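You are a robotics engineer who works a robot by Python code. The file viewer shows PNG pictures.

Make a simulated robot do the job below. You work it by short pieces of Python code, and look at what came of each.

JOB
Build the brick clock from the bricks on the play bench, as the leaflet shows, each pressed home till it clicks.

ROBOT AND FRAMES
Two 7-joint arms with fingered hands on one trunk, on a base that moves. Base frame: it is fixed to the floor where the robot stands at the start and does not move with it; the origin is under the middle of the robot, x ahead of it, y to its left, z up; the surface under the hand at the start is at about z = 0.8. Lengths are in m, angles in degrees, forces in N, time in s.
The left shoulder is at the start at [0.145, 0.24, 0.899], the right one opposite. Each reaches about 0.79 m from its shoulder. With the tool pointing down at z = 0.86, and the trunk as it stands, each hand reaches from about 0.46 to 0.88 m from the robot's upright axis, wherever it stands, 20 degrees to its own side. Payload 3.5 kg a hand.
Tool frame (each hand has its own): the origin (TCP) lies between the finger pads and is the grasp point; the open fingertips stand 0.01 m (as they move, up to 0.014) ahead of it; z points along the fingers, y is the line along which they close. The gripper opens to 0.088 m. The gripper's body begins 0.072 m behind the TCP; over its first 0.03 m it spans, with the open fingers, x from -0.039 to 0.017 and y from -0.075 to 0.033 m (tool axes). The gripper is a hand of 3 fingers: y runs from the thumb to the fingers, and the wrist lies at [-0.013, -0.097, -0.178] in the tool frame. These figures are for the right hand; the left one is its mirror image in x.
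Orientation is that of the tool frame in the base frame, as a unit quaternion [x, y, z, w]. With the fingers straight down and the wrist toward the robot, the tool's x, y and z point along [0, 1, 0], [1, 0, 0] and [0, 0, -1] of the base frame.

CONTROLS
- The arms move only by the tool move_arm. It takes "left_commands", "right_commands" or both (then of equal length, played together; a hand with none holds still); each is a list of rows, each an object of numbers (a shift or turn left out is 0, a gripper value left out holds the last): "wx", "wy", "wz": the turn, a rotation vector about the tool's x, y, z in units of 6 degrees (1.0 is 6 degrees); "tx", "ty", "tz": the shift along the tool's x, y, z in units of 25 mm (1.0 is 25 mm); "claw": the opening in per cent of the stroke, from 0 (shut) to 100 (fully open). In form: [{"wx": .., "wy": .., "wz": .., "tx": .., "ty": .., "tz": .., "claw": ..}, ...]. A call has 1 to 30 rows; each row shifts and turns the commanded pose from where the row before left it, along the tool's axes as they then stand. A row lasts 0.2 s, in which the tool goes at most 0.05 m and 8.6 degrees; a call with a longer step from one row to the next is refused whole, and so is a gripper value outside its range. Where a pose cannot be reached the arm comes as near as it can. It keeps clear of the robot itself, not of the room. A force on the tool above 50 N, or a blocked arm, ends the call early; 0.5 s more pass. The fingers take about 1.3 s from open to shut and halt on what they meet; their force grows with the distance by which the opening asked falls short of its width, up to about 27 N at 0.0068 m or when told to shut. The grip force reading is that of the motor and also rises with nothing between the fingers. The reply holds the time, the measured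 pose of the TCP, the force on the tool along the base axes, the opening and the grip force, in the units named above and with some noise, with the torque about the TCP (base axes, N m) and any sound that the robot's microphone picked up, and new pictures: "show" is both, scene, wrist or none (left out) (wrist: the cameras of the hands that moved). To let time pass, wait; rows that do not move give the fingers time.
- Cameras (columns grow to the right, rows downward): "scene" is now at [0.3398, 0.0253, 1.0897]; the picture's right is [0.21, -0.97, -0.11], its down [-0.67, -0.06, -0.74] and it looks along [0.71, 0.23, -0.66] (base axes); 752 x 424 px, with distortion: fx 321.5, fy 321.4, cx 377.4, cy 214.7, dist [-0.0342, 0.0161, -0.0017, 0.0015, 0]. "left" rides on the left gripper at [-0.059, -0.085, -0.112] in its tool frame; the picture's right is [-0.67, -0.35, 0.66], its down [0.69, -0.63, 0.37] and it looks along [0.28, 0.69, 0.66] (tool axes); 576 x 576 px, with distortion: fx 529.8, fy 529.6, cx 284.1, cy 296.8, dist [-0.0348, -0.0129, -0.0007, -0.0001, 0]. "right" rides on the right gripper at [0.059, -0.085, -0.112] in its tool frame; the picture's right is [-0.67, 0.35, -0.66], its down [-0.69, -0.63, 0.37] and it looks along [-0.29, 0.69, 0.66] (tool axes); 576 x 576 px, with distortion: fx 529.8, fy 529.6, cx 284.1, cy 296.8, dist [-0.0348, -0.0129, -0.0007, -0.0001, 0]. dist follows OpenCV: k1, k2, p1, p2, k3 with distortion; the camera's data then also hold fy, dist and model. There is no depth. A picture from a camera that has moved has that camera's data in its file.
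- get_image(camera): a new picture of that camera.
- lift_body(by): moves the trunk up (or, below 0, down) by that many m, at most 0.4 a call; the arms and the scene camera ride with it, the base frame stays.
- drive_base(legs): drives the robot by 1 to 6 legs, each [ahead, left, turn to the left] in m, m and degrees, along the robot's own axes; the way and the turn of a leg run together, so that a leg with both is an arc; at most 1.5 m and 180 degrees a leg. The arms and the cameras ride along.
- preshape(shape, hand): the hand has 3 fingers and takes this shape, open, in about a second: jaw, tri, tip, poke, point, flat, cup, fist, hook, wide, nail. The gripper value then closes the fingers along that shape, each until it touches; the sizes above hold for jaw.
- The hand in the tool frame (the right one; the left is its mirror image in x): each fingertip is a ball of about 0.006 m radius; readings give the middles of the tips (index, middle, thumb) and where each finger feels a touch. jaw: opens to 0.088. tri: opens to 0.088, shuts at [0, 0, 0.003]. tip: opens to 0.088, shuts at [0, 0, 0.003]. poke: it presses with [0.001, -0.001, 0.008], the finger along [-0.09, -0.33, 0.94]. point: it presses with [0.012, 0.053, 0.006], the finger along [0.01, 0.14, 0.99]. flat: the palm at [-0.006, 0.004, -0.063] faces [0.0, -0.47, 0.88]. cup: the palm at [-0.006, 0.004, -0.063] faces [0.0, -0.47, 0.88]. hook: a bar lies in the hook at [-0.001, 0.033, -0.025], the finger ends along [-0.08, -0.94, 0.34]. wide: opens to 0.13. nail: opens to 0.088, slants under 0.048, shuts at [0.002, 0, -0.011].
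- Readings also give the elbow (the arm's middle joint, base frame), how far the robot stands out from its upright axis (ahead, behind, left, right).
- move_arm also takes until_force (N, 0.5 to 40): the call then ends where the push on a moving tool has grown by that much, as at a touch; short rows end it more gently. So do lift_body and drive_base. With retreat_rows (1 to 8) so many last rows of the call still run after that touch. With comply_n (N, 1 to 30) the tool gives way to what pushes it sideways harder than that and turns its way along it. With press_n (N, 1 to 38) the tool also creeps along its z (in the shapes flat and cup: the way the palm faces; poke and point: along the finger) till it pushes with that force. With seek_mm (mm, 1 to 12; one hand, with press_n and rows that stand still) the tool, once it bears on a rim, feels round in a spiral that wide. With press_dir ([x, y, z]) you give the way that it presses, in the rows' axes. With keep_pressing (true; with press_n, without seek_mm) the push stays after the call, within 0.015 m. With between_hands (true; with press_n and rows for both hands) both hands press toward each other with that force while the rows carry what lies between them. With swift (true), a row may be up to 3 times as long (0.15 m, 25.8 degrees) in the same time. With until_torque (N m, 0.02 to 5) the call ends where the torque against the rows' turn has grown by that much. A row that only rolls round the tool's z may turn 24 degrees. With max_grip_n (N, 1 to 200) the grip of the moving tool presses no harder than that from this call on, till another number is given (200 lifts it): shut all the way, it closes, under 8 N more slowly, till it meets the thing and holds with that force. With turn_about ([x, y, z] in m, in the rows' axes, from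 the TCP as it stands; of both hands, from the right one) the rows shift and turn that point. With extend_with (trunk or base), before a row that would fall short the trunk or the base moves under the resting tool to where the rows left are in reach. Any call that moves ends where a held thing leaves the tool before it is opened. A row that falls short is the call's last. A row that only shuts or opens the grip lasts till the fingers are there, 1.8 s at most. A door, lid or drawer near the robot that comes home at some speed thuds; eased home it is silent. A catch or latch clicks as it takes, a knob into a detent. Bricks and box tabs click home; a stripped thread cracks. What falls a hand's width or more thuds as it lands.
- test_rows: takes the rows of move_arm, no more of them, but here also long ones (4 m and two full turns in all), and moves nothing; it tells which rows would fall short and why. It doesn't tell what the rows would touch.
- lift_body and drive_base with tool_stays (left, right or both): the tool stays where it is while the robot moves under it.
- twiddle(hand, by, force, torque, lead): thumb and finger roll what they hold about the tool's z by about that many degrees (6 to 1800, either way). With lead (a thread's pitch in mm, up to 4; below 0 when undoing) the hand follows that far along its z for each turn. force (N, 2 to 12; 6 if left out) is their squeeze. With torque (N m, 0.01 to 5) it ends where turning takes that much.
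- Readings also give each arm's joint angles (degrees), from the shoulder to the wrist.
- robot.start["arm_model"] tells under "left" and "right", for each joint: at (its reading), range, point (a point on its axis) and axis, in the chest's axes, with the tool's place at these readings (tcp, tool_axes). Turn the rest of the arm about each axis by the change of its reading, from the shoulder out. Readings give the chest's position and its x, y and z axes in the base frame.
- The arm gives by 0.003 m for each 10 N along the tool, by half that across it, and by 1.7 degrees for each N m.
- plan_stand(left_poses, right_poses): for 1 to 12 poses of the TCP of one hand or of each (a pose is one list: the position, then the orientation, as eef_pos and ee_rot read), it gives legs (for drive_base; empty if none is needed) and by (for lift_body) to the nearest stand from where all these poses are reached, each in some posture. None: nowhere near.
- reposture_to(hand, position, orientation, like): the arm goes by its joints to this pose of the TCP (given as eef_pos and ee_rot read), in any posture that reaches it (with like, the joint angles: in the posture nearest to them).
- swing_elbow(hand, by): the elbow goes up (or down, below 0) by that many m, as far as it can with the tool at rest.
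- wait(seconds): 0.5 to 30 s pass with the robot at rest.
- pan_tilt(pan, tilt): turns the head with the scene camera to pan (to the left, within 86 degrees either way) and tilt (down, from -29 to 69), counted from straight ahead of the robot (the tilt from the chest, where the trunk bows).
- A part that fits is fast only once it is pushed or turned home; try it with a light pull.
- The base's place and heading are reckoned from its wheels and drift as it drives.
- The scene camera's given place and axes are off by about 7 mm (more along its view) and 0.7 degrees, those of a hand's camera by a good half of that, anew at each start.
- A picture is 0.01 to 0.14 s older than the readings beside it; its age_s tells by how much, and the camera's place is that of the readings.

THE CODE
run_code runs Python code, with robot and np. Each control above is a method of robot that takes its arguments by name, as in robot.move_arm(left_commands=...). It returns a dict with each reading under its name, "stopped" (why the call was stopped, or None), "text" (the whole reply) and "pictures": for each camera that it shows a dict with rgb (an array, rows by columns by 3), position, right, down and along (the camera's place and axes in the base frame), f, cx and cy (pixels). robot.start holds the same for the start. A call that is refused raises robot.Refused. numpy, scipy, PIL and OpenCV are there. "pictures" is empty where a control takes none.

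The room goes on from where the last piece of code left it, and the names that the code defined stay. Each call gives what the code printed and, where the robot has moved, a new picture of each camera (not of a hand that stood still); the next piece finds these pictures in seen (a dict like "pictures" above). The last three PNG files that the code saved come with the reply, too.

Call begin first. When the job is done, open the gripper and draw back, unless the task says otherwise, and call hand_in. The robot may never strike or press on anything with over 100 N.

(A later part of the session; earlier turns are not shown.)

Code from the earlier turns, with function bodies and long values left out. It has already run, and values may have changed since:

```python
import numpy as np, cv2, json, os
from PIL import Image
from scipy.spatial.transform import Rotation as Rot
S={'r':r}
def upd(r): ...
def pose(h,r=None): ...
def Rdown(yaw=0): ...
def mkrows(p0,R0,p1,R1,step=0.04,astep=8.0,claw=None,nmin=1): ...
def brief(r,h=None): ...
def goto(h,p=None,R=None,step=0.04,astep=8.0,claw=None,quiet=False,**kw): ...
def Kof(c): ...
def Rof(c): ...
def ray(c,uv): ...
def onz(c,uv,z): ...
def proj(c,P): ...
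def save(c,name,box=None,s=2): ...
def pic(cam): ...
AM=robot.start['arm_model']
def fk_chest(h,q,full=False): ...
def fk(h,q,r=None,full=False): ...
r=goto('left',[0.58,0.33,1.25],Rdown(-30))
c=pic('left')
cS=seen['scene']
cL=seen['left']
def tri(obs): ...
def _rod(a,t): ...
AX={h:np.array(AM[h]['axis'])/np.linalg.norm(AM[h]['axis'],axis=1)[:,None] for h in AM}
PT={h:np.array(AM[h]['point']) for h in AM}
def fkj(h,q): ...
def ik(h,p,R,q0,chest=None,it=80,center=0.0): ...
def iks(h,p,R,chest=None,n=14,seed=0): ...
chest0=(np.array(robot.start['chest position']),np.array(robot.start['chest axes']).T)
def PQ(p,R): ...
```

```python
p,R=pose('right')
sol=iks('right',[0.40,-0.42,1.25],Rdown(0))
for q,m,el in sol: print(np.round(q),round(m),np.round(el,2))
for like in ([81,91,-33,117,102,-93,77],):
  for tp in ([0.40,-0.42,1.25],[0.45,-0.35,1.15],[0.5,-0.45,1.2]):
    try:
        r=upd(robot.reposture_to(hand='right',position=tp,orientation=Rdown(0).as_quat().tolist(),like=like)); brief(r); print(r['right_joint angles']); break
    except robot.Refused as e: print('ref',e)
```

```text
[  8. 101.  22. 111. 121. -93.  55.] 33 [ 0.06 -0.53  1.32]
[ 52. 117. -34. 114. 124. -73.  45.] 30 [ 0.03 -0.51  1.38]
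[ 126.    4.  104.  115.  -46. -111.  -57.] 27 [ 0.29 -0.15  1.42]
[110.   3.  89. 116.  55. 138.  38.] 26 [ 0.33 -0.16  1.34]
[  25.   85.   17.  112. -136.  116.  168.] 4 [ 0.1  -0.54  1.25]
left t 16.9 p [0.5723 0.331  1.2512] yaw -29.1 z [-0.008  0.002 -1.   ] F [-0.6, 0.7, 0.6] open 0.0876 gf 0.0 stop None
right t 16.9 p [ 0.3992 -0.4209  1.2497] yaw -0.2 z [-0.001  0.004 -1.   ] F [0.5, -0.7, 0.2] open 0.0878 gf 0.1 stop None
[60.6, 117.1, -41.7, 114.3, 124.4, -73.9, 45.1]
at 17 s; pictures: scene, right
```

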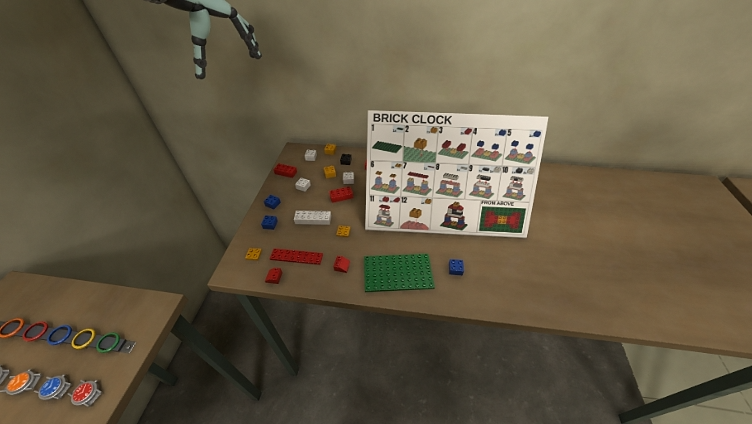

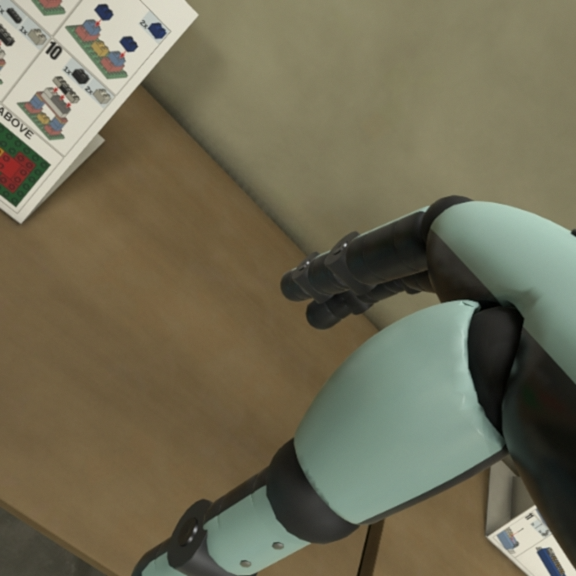

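```python
r=goto('left',[0.5,0.42,1.25],Rdown(-20)); print(r['left_joint angles'])
r=upd(robot.lift_body(by=-0.18)); brief(r); print(r['chest position'],r['chest axes'],r['left_joint angles'],r['right_joint angles'])
def test(h,p,R):
    p0,R0=pose(h); rows=mkrows(p0,R0,np.array(p,float),R,0.04,8)
    return robot.test_rows(**{h+'_commands':rows[:30]})['text']
print(test('left',[0.72,0.40,1.05],Rdown(-55)))
print(test('right',[0.72,-0.45,1.05],Rdown(55)))
for h,p,y in (('left',[0.72,0.40,1.05],-55),('right',[0.72,-0.45,1.05],55),('left',[0.68,0.40,1.05],-55)):
    print(h)
    for q,m,el in iks(h,p,Rdown(y)): print(np.round(q),round(m),np.round(el,2))
```

```text
left t 18.6 p [0.4986 0.4204 1.2503] yaw -20.0 z [ 0.002 -0.003 -1.   ] F [0.2, -0.5, 0.2] open 0.0876 gf 0.1 stop None
[-54.8, 127.1, 64.1, 77.7, 143.8, -69.0, 5.3]
left t 21.4 p [0.4967 0.4211 1.0728] yaw -20.0 z [ 0.005 -0.004 -1.   ] F [-0.5, 0.3, -0.8] open 0.0876 gf 0.1 stop None
right t 21.4 p [ 0.3994 -0.4193  1.0716] yaw 0.0 z [ 0.007 -0.001 -1.   ] F [-0.3, 0.8, 0.6] open 0.0878 gf 0.1 stop None
[0.0469, 0.0009, 1.0616] [[0.9681, 0.0, -0.2505], [0.0, 1.0, -0.0001], [0.2505, 0.0001, 0.9681]] [0.3, 111.1, 32.9, 94.2, 138.0, -80.2, 18.5] [64.4, 143.2, -43.0, 121.8, 140.8, -58.0, 26.7]
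left hand would fall short: row 4, 5, 6 (row 4: joint 2, 5 at its end (1 is at the shoulder); short by 0.017 m and 2.0 degrees; no clear posture reaches the last pose from here; it does with the base 0.2 m ahead and 0.0 to the left; with extend_with the robot looks for a place from which the rows are in reach)
left fingertips at the last pose, as now bent (base frame): [[0.747, 0.357, 1.045], [0.759, 0.364, 1.044], [0.694, 0.441, 1.046]]
right hand would fall short: row 8, 9 (row 8: the arm is stretched; short by 0.029 m and 5.0 degrees; no clear posture reaches the last pose from here; it does with the base 0.2 m ahead and 0.0 to the left; with extend_with the robot looks for a place from which the rows are in reach)
right fingertips at the last pose, as now bent (base frame): [[0.744, -0.408, 1.044], [0.756, -0.415, 1.043], [0.692, -0.492, 1.045]]
left
right
left
at 21 s; pictures: scene, right, left
```

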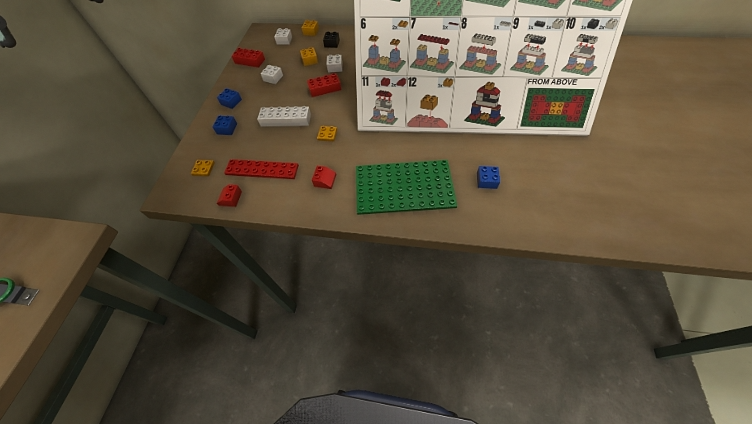

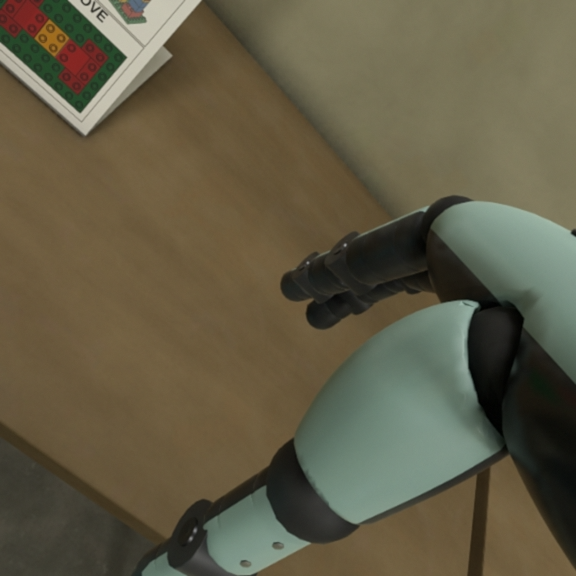

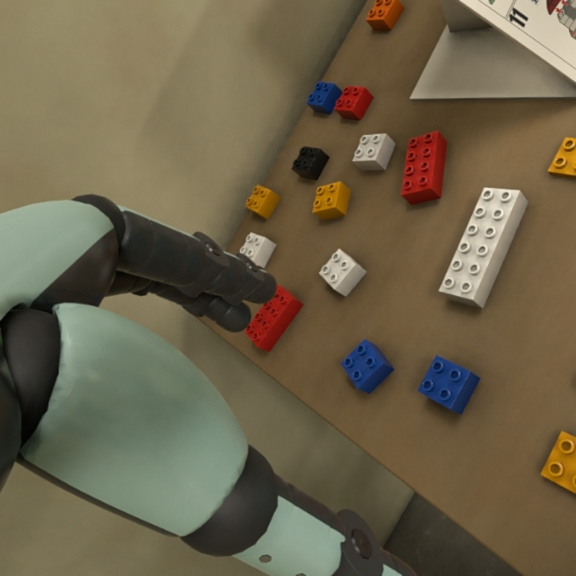

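```python
r=upd(robot.pan_tilt(pan=0,tilt=69)); c=r['pictures']['scene']; print(c['position'],c['along']); save(c,'a.png',s=1.5)
print(r['stands out'])
print(robot.plan_stand(left_poses=[PQ([0.95,0.18,0.81],Rdown(-30)),PQ([0.95,0.18,0.9],Rdown(-30))])['text'])
print(robot.plan_stand(left_poses=[PQ([0.95,0.33,0.81],Rdown(0))])['text'])
print(robot.plan_stand(left_poses=[PQ([0.92,0.0,0.81],Rdown(-80))])['text'])
```

```text
[1.690e-01 3.000e-04 1.214e+00] [ 0.1181  0.     -0.993 ]
[0.564, 0.235, 0.583, 0.524]
legs: [[0.375, -0.075, 0.0]]
by: 0.0
legs: [[0.3, 0.075, 0.0]]
by: 0.0
legs: [[0.375, -0.075, 0.0]]
by: 0.0
at 23 s; pictures: scene, a.png
```

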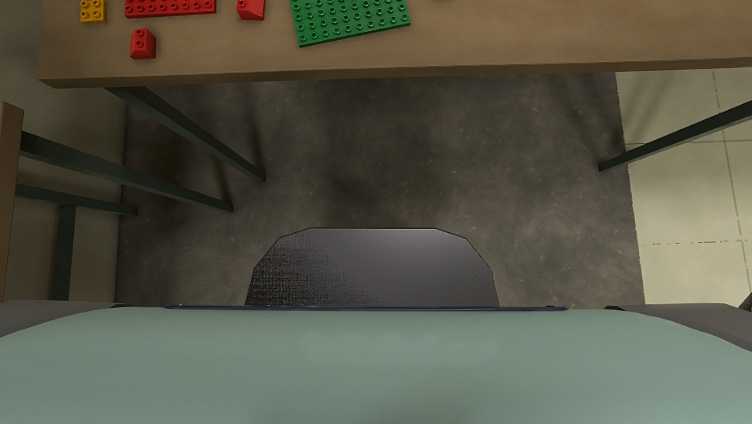

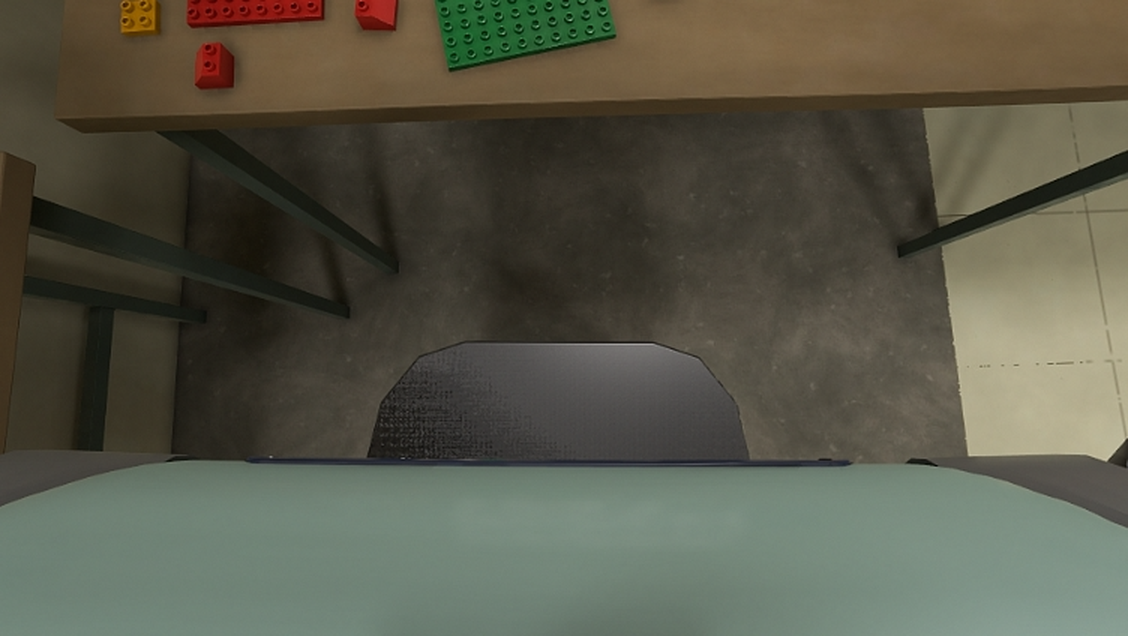

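```python
r=upd(robot.drive_base(legs=[[0.13,0,0]])); print(r['text'])
print(test('left',[0.76,0.38,1.03],Rdown(-50)))
print(test('right',[0.74,-0.47,1.03],Rdown(50)))
```

```text
clock: 24.6
left_eef_pos: [0.6276, 0.4221, 1.0718]
left_ee_rot: [0.818, 0.575, 0.0, 0.003]
left_wrist_force: [0.1, -0.6, 0.3]
left_ft_torque: [0.01, -0.01, 0.02]
left_opening: 0.0876
left_finger_force: 0.0
left_shape: jaw
left_fingertips: [[-0.0055, 0.0491, 0.0026], [0.0085, 0.0503, 0.0037], [0.0002, -0.0498, 0.0008]]
left_joint angles: [0.1, 111.2, 32.9, 94.1, 138.1, -80.1, 18.4]
left_elbow: [0.2661, 0.5152, 1.1671]
right_eef_pos: [0.5307, -0.4176, 1.071]
right_ee_rot: [0.706, 0.708, 0.0, -0.001]
right_wrist_force: [0.4, 0.6, -0.6]
right_ft_torque: [-0.01, 0.03, 0.01]
right_opening: 0.0878
right_finger_force: 0.0
right_shape: jaw
right_fingertips: [[0.0042, 0.0485, 0.0019], [-0.0089, 0.05, 0.0025], [-0.0002, -0.0503, 0.0011]]
right_joint angles: [63.9, 143.0, -42.6, 121.7, 140.8, -58.3, 27.0]
right_elbow: [0.1482, -0.4523, 1.2478]
trunk travel left (down, up): [-0.145, 0.309]
robot x, y, heading: [0.1267, 0.0001, -0.1]
stands out: [0.564, 0.246, 0.583, 0.524]
chest position: [0.1777, 0.0006, 1.0612]
chest axes: [[0.9679, 0.0029, -0.2513], [-0.0031, 1.0, -0.0004], [0.2513, 0.0011, 0.9679]]
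head pan, tilt: [0.0, 68.7]
every row is in reach
left fingertips at the last pose, as now bent (base frame): [[0.788, 0.34, 1.026], [0.8, 0.348, 1.025], [0.728, 0.419, 1.028]]
every row is in reach
right fingertips at the last pose, as now bent (base frame): [[0.768, -0.43, 1.028], [0.78, -0.438, 1.027], [0.709, -0.509, 1.029]]
at 25 s; pictures: scene, right, left
```

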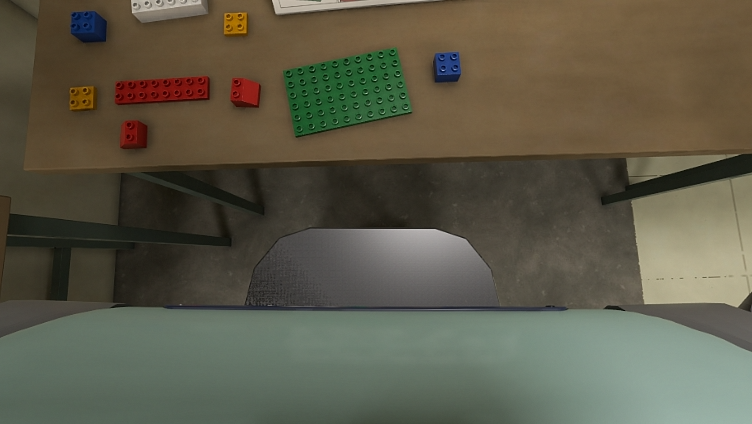

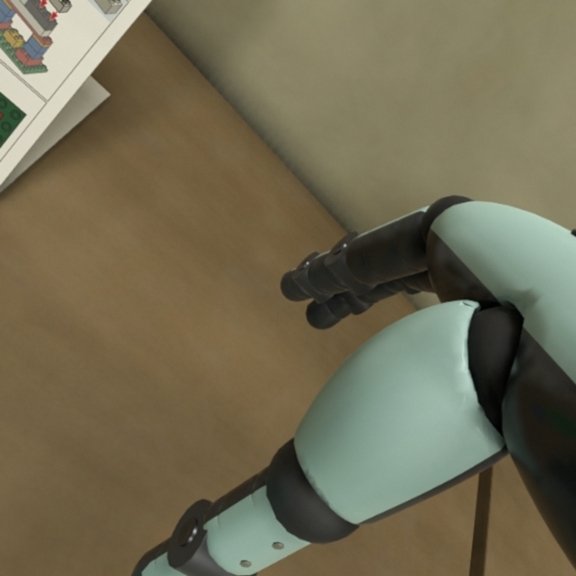

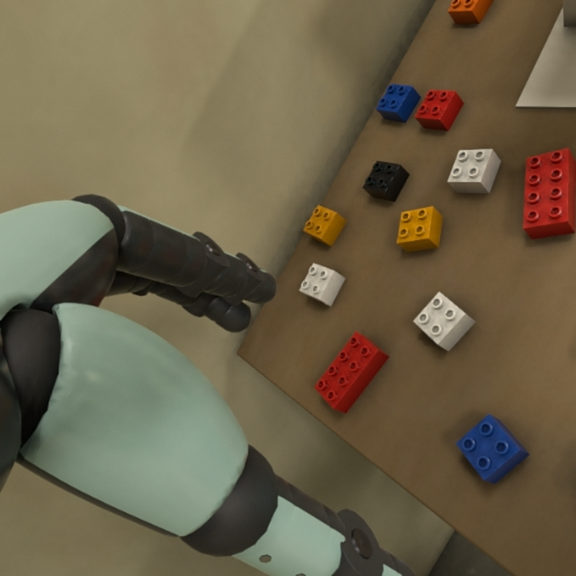

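```python
r=goto('left',[0.76,0.38,1.03],Rdown(-50)); cL=pic('left'); save(cL,'a.png',s=2)
r=goto('right',[0.74,-0.47,1.03],Rdown(50)); cR=pic('right'); save(cR,'b.png',s=2)
r=upd(robot.pan_tilt(pan=10,tilt=30))
```

```text
left t 25.9 p [0.758  0.3797 1.0304] yaw -49.9 z [-0.002  0.01  -1.   ] F [-0.5, -0.1, -0.7] open 0.0876 gf 0.1 stop None
right t 28.0 p [ 0.7409 -0.4711  1.0291] yaw 50.0 z [-0.004 -0.005 -1.   ] F [0.0, -0.6, -0.5] open 0.0878 gf 0.1 stop None
at 29 s; pictures: scene, right, left, a.png, b.png
```

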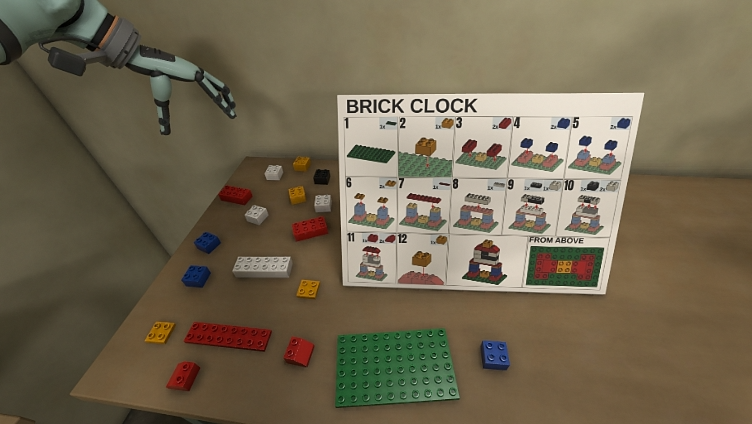

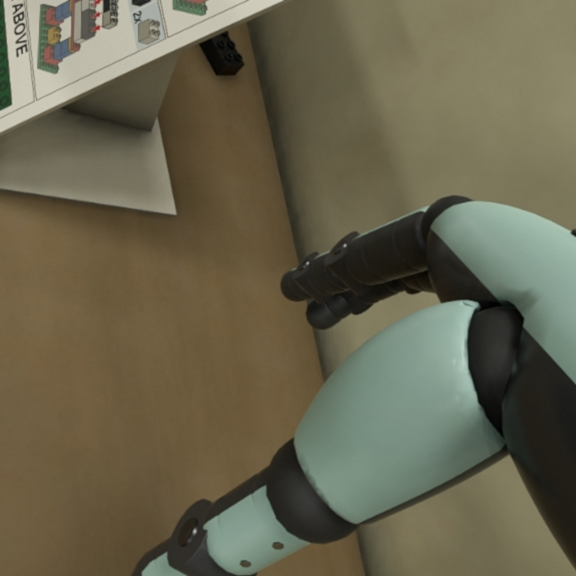

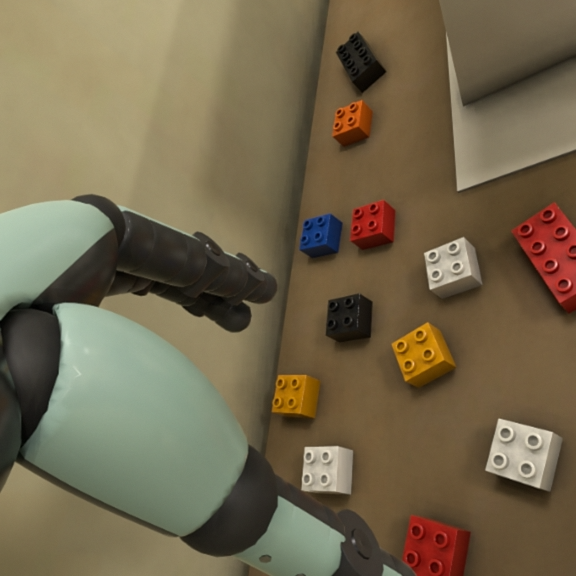

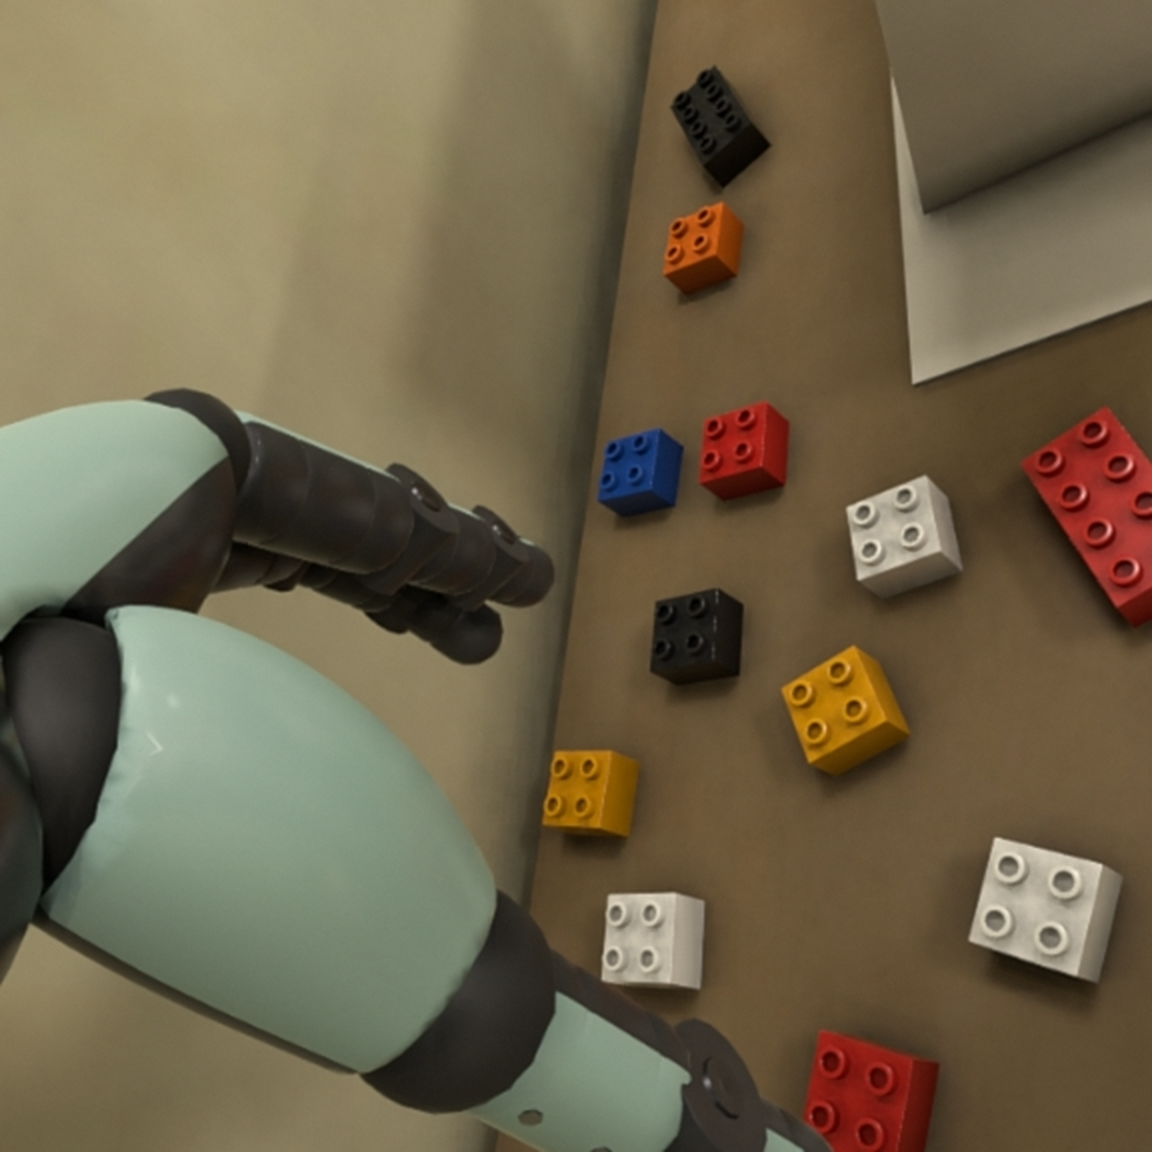

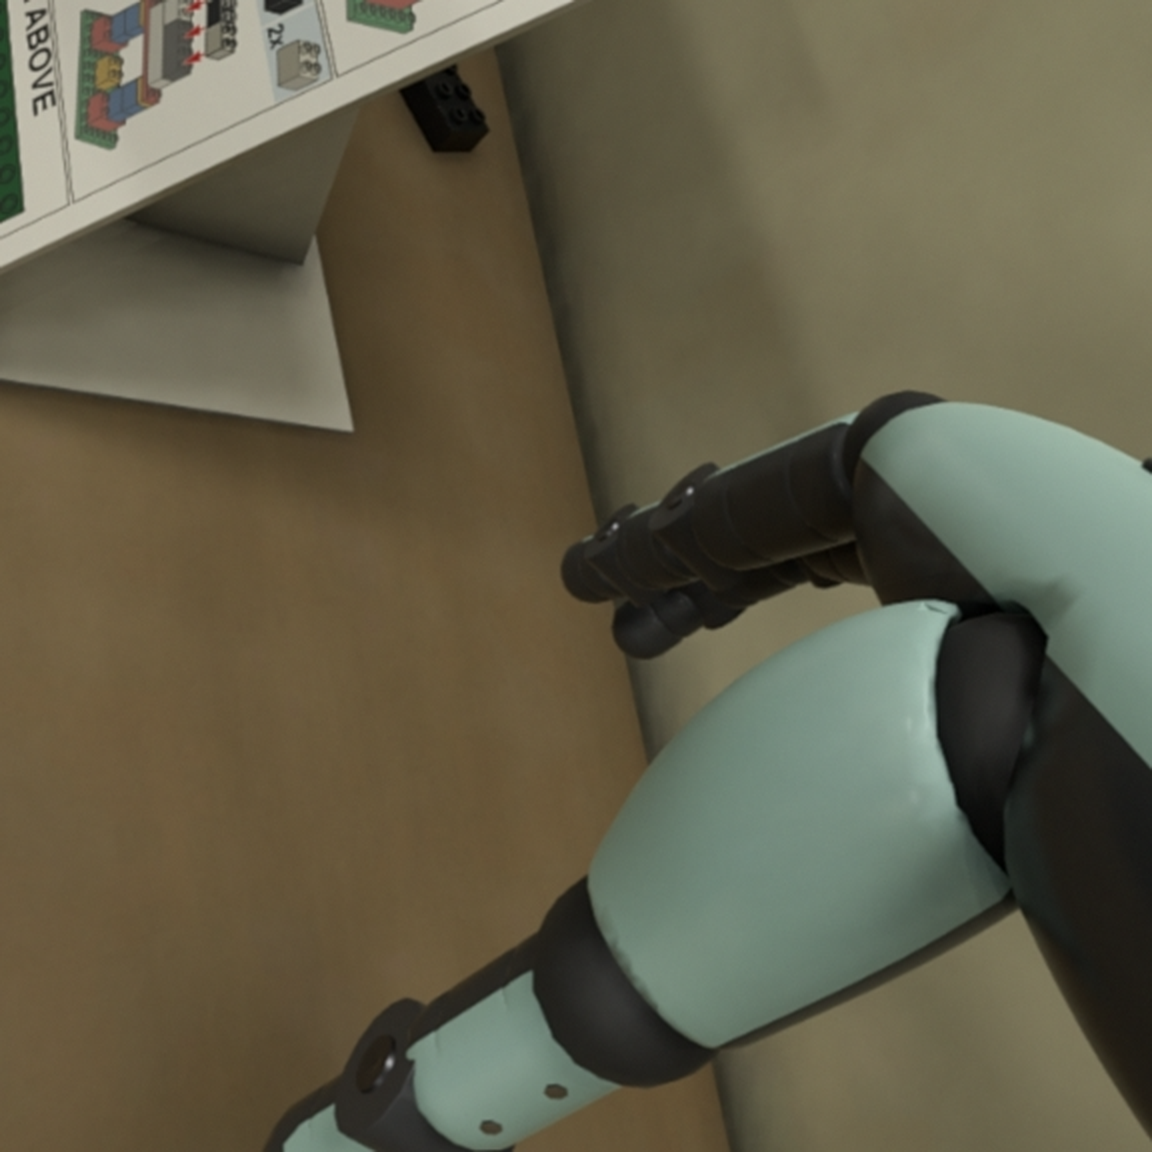

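```python
print('black2x4',tri([(cL,(353,55)),(cR,(229,50))]), onz(cL,[(353,55)],0.822))
print('table far edge',onz(cL,[(329,0),(296,200),(250,570)],0.8),onz(cR,[(249,25),(290,220),(366,570)],0.8))
cS=seen['scene']
BL,BR=onz(cS,[(340,286),(605,294)],0.803); print(BL,BR)
TL=np.array([0.7817,0.158,1.061])
ex=(BR-BL)/np.linalg.norm(BR-BL); ey=TL-BL; ey-=ex*(ey@ex); H=np.linalg.norm(ey); ey/=H; nrm=np.cross(ex,ey); print(H,nrm)
def camat(h,p,R):
    c0=robot.start['pictures'][h]; p0,R0=pose(h,robot.start)
    T=R*R0.inv(); c={k:c0[k] for k in ('f','fy','cx','cy','dist')}
    c['position']=np.array(p)+T.apply(c0['position']-p0)
    for k in ('right','down','along'): c[k]=T.apply(c0[k])
    return c
def viewpose(h,X,R,uv,dist):
    c=camat(h,np.zeros(3),R); d=ray(c,uv)[0]
    return np.array(X)-d*dist-c['position']
def rect(c,u0,u1,v0,v1,res=0.0002):
    U,V=np.meshgrid(np.arange(u0,u1,res),np.arange(v1,v0,-res))
    P=BL+U[...,None]*ex+V[...,None]*ey
    uv=proj(c,P.reshape(-1,3)).reshape(*U.shape,2).astype(np.float32)
    return cv2.remap(c['rgb'],uv[...,0],uv[...,1],cv2.INTER_CUBIC)
for u,v in ((0.33,0.07),(0.33,0.19),(0.2,0.19),(0.2,0.07),(0.09,0.19),(0.09,0.07)):
    p=viewpose('right',BL+u*ex+v*ey,Rdown(22),(225,170),0.29)
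    tip=p+Rdown(22).apply([0,0.06,0.01]); print(np.round(p,3),(tip-BL)@nrm)
```

```text
black2x4 (array([ 0.9474061 , -0.03647855,  0.81405617]), [array([-2.1, -0.3]), array([-2. ,  0.3])]) [[ 0.93739909 -0.02366465  0.822     ]]
table far edge [[ 1.00973481 -0.17433956  0.8       ]
 [ 1.00608416  0.11978094  0.8       ]
 [ 0.98474217  0.47016218  0.8       ]] [[ 1.00458423  0.05021115  0.8       ]
 [ 1.01143823 -0.22807544  0.8       ]
 [ 1.02370344 -0.57177416  0.8       ]]
[0.62909333 0.14991049 0.803     ] [ 0.6732705  -0.26926161  0.803     ]
0.2997582921886992 [-0.85595289 -0.09021015  0.50912354]
[ 0.586 -0.272  0.934] 0.08705971413420042
[ 0.646 -0.266  1.037] 0.0870597141342005
[ 0.633 -0.136  1.037] 0.08705971413420036
[ 0.572 -0.143  0.934] 0.08705971413420038
[ 0.621 -0.027  1.037] 0.08705971413420044
[ 0.56  -0.033  0.934] 0.08705971413420037
at 29 s; pictures: none, as the robot has not moved
```

```python
goto('left',[0.62,0.42,1.05],Rdown(-20))
goto('right',[0.58,-0.42,1.05],Rdown(22))
LF={}
for u,v in ((0.33,0.07),(0.35,0.19),(0.23,0.19),(0.2,0.07)):
    p=viewpose('right',BL+u*ex+v*ey,Rdown(22),(225,170),0.28)
    r=goto('right',p,Rdown(22)); upd(robot.wait(seconds=0.5)); LF[(u,v)]=pic('right')
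    if 'out of reach' in r['text']: print(r['text'])
Image.fromarray(rect(LF[(0.33,0.07)],0.24,0.425,0.0,0.17,0.00018)).save('a.png')
Image.fromarray(rect(LF[(0.35,0.19)],0.24,0.425,0.09,0.27,0.00018)).save('b.png')
Image.fromarray(rect(LF[(0.23,0.19)],0.12,0.33,0.09,0.27,0.00018)).save('c.png')
```

```text
left t 30.8 p [0.6227 0.4221 1.0479] yaw -20.0 z [-0.   -0.01 -1.  ] F [0.1, 0.5, -0.2] open 0.0876 gf 0.1 stop None
right t 32.3 p [ 0.5783 -0.416   1.0491] yaw 22.2 z [ 0.007  0.003 -1.   ] F [1.0, 0.2, 1.2] open 0.0878 gf 0.0 stop None
right t 33.8 p [ 0.5932 -0.2718  0.9287] yaw 21.9 z [-0.001 -0.002 -1.   ] F [0.1, 0.1, -0.1] open 0.0878 gf 0.1 stop None
right t 35.2 p [ 0.6574 -0.2848  1.0296] yaw 22.0 z [-0.007 -0.003 -1.   ] F [1.0, 0.9, 0.8] open 0.0878 gf 0.1 stop None
right t 37.5 p [ 0.643  -0.1649  1.0317] yaw 21.4 z [ 0.002 -0.004 -1.   ] F [0.8, 0.2, 0.2] open 0.0878 gf 0.0 stop None
right t 39.2 p [ 0.5794 -0.1386  0.9259] yaw 21.9 z [ 0.006 -0.002 -1.   ] F [-0.6, -0.6, 0.3] open 0.0878 gf 0.1 stop None
at 40 s; pictures: scene, right, left, a.png, b.png, c.png
```

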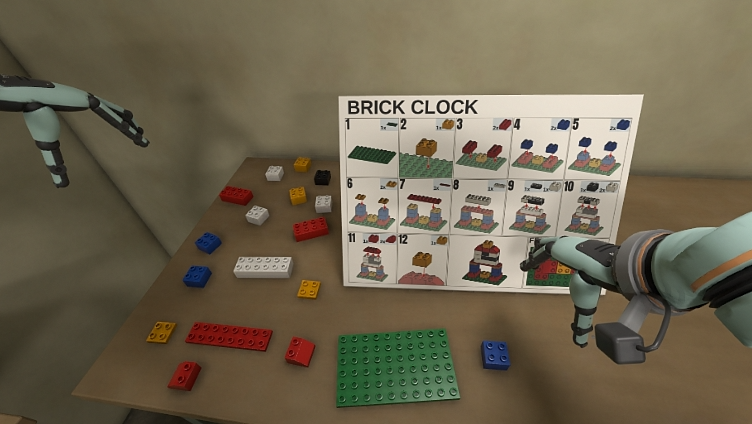

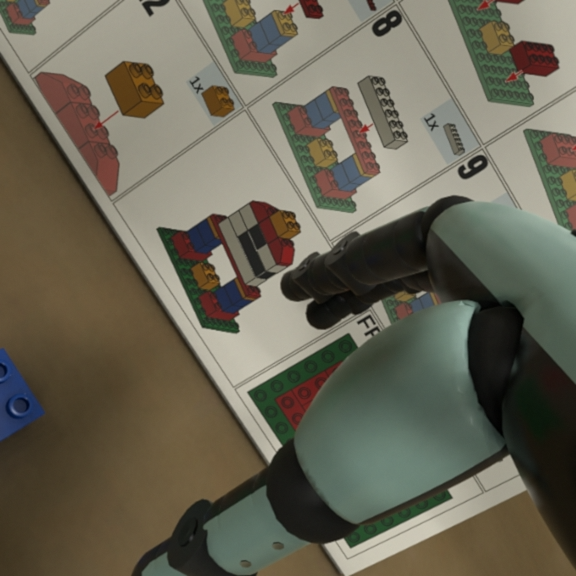

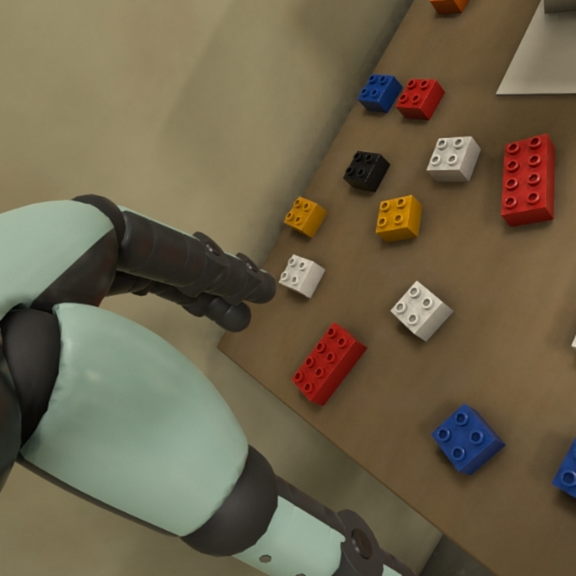

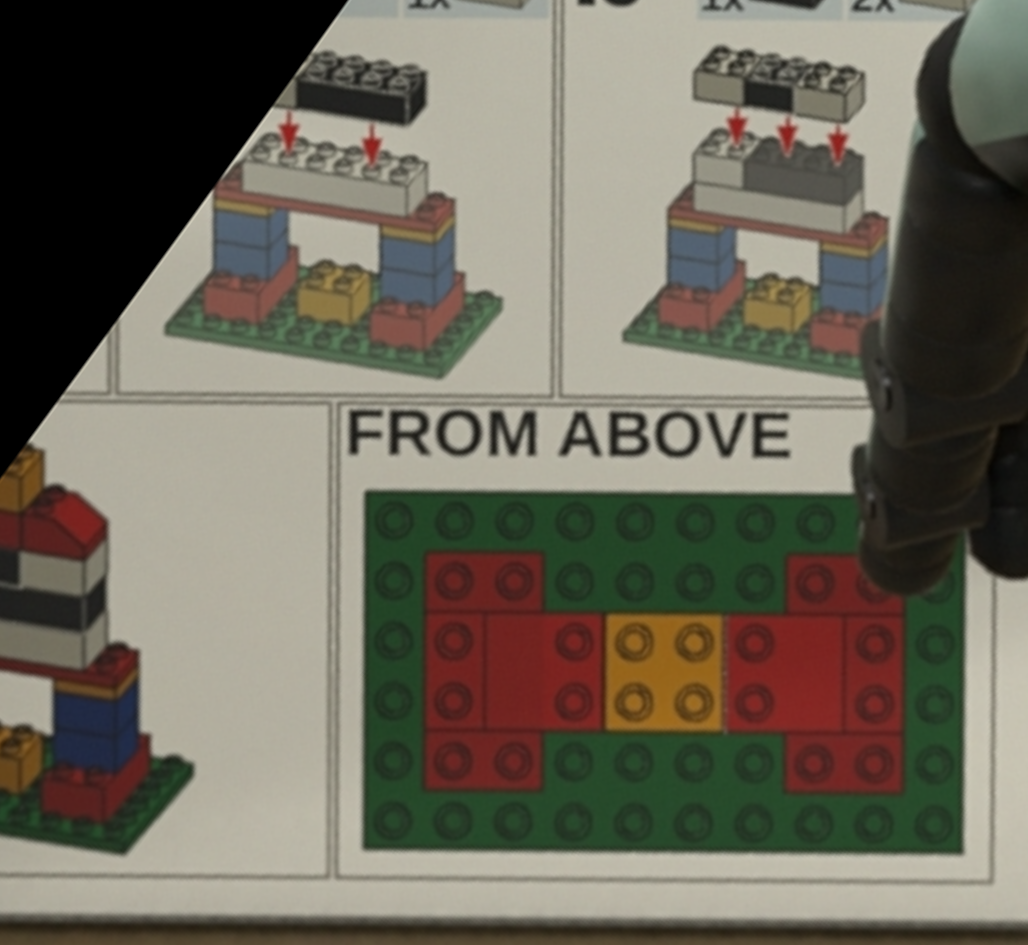

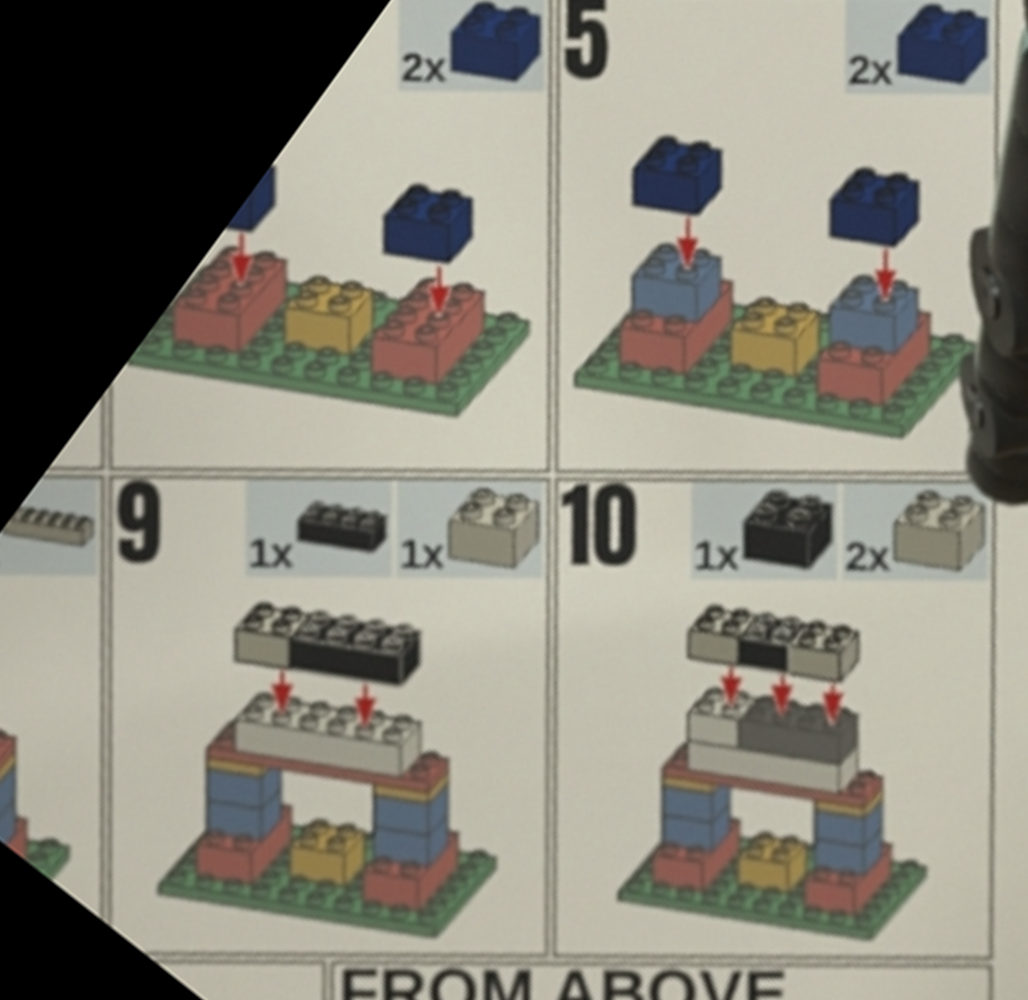

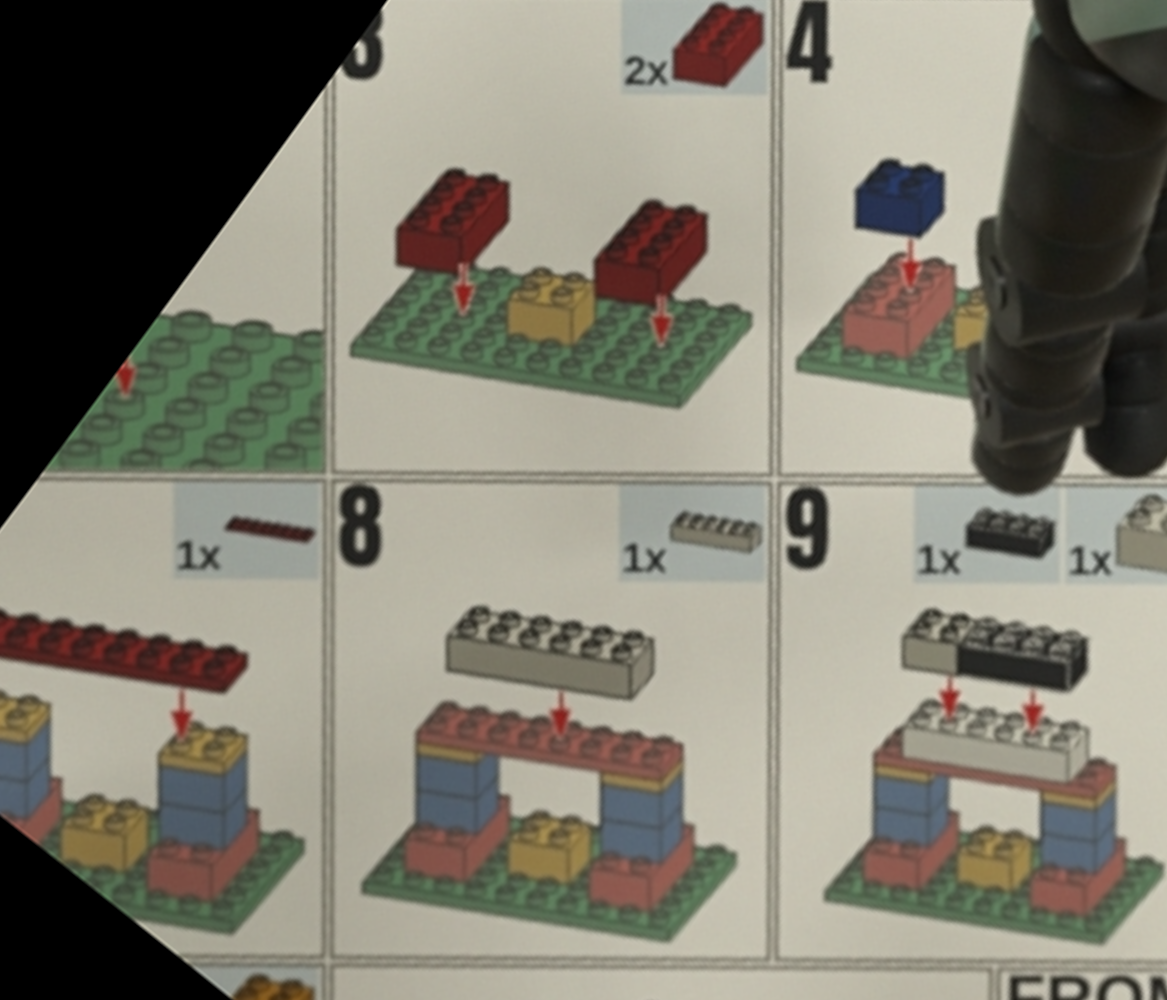

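```python
Image.fromarray(rect(LF[(0.2,0.07)],0.08,0.3,0.0,0.12,0.00016)).save('a.png')
for u,v in ((0.07,0.08),(0.11,0.21)):
    p=viewpose('right',BL+u*ex+v*ey,Rdown(22),(225,170),0.29)
    r=goto('right',p,Rdown(22)); upd(robot.wait(seconds=0.5)); LF[(u,v)]=pic('right')
    if 'out of reach' in r['text']: print(r['text'])
Image.fromarray(rect(LF[(0.07,0.08)],0.0,0.18,0.0,0.17,0.00018)).save('b.png')
Image.fromarray(rect(LF[(0.11,0.21)],0.0,0.22,0.1,0.3,0.0002)).save('c.png')
r=goto('right',[0.55,-0.35,1.03],Rdown(22))
```

```text
right t 41.2 p [ 0.5649 -0.0133  0.9421] yaw 22.0 z [-0.001  0.003 -1.   ] F [0.1, -0.3, -0.5] open 0.0878 gf 0.1 stop None
right t 42.9 p [ 0.6341 -0.0454  1.0555] yaw 22.0 z [-0.005  0.003 -1.   ] F [-0.4, -0.4, 0.0] open 0.0878 gf 0.0 stop None
right t 46.0 p [ 0.549  -0.3517  1.0315] yaw 21.6 z [ 0.005 -0.006 -1.   ] F [0.6, 0.9, -0.6] open 0.0878 gf 0.1 stop None
at 46 s; pictures: scene, right, a.png, b.png, c.png
```

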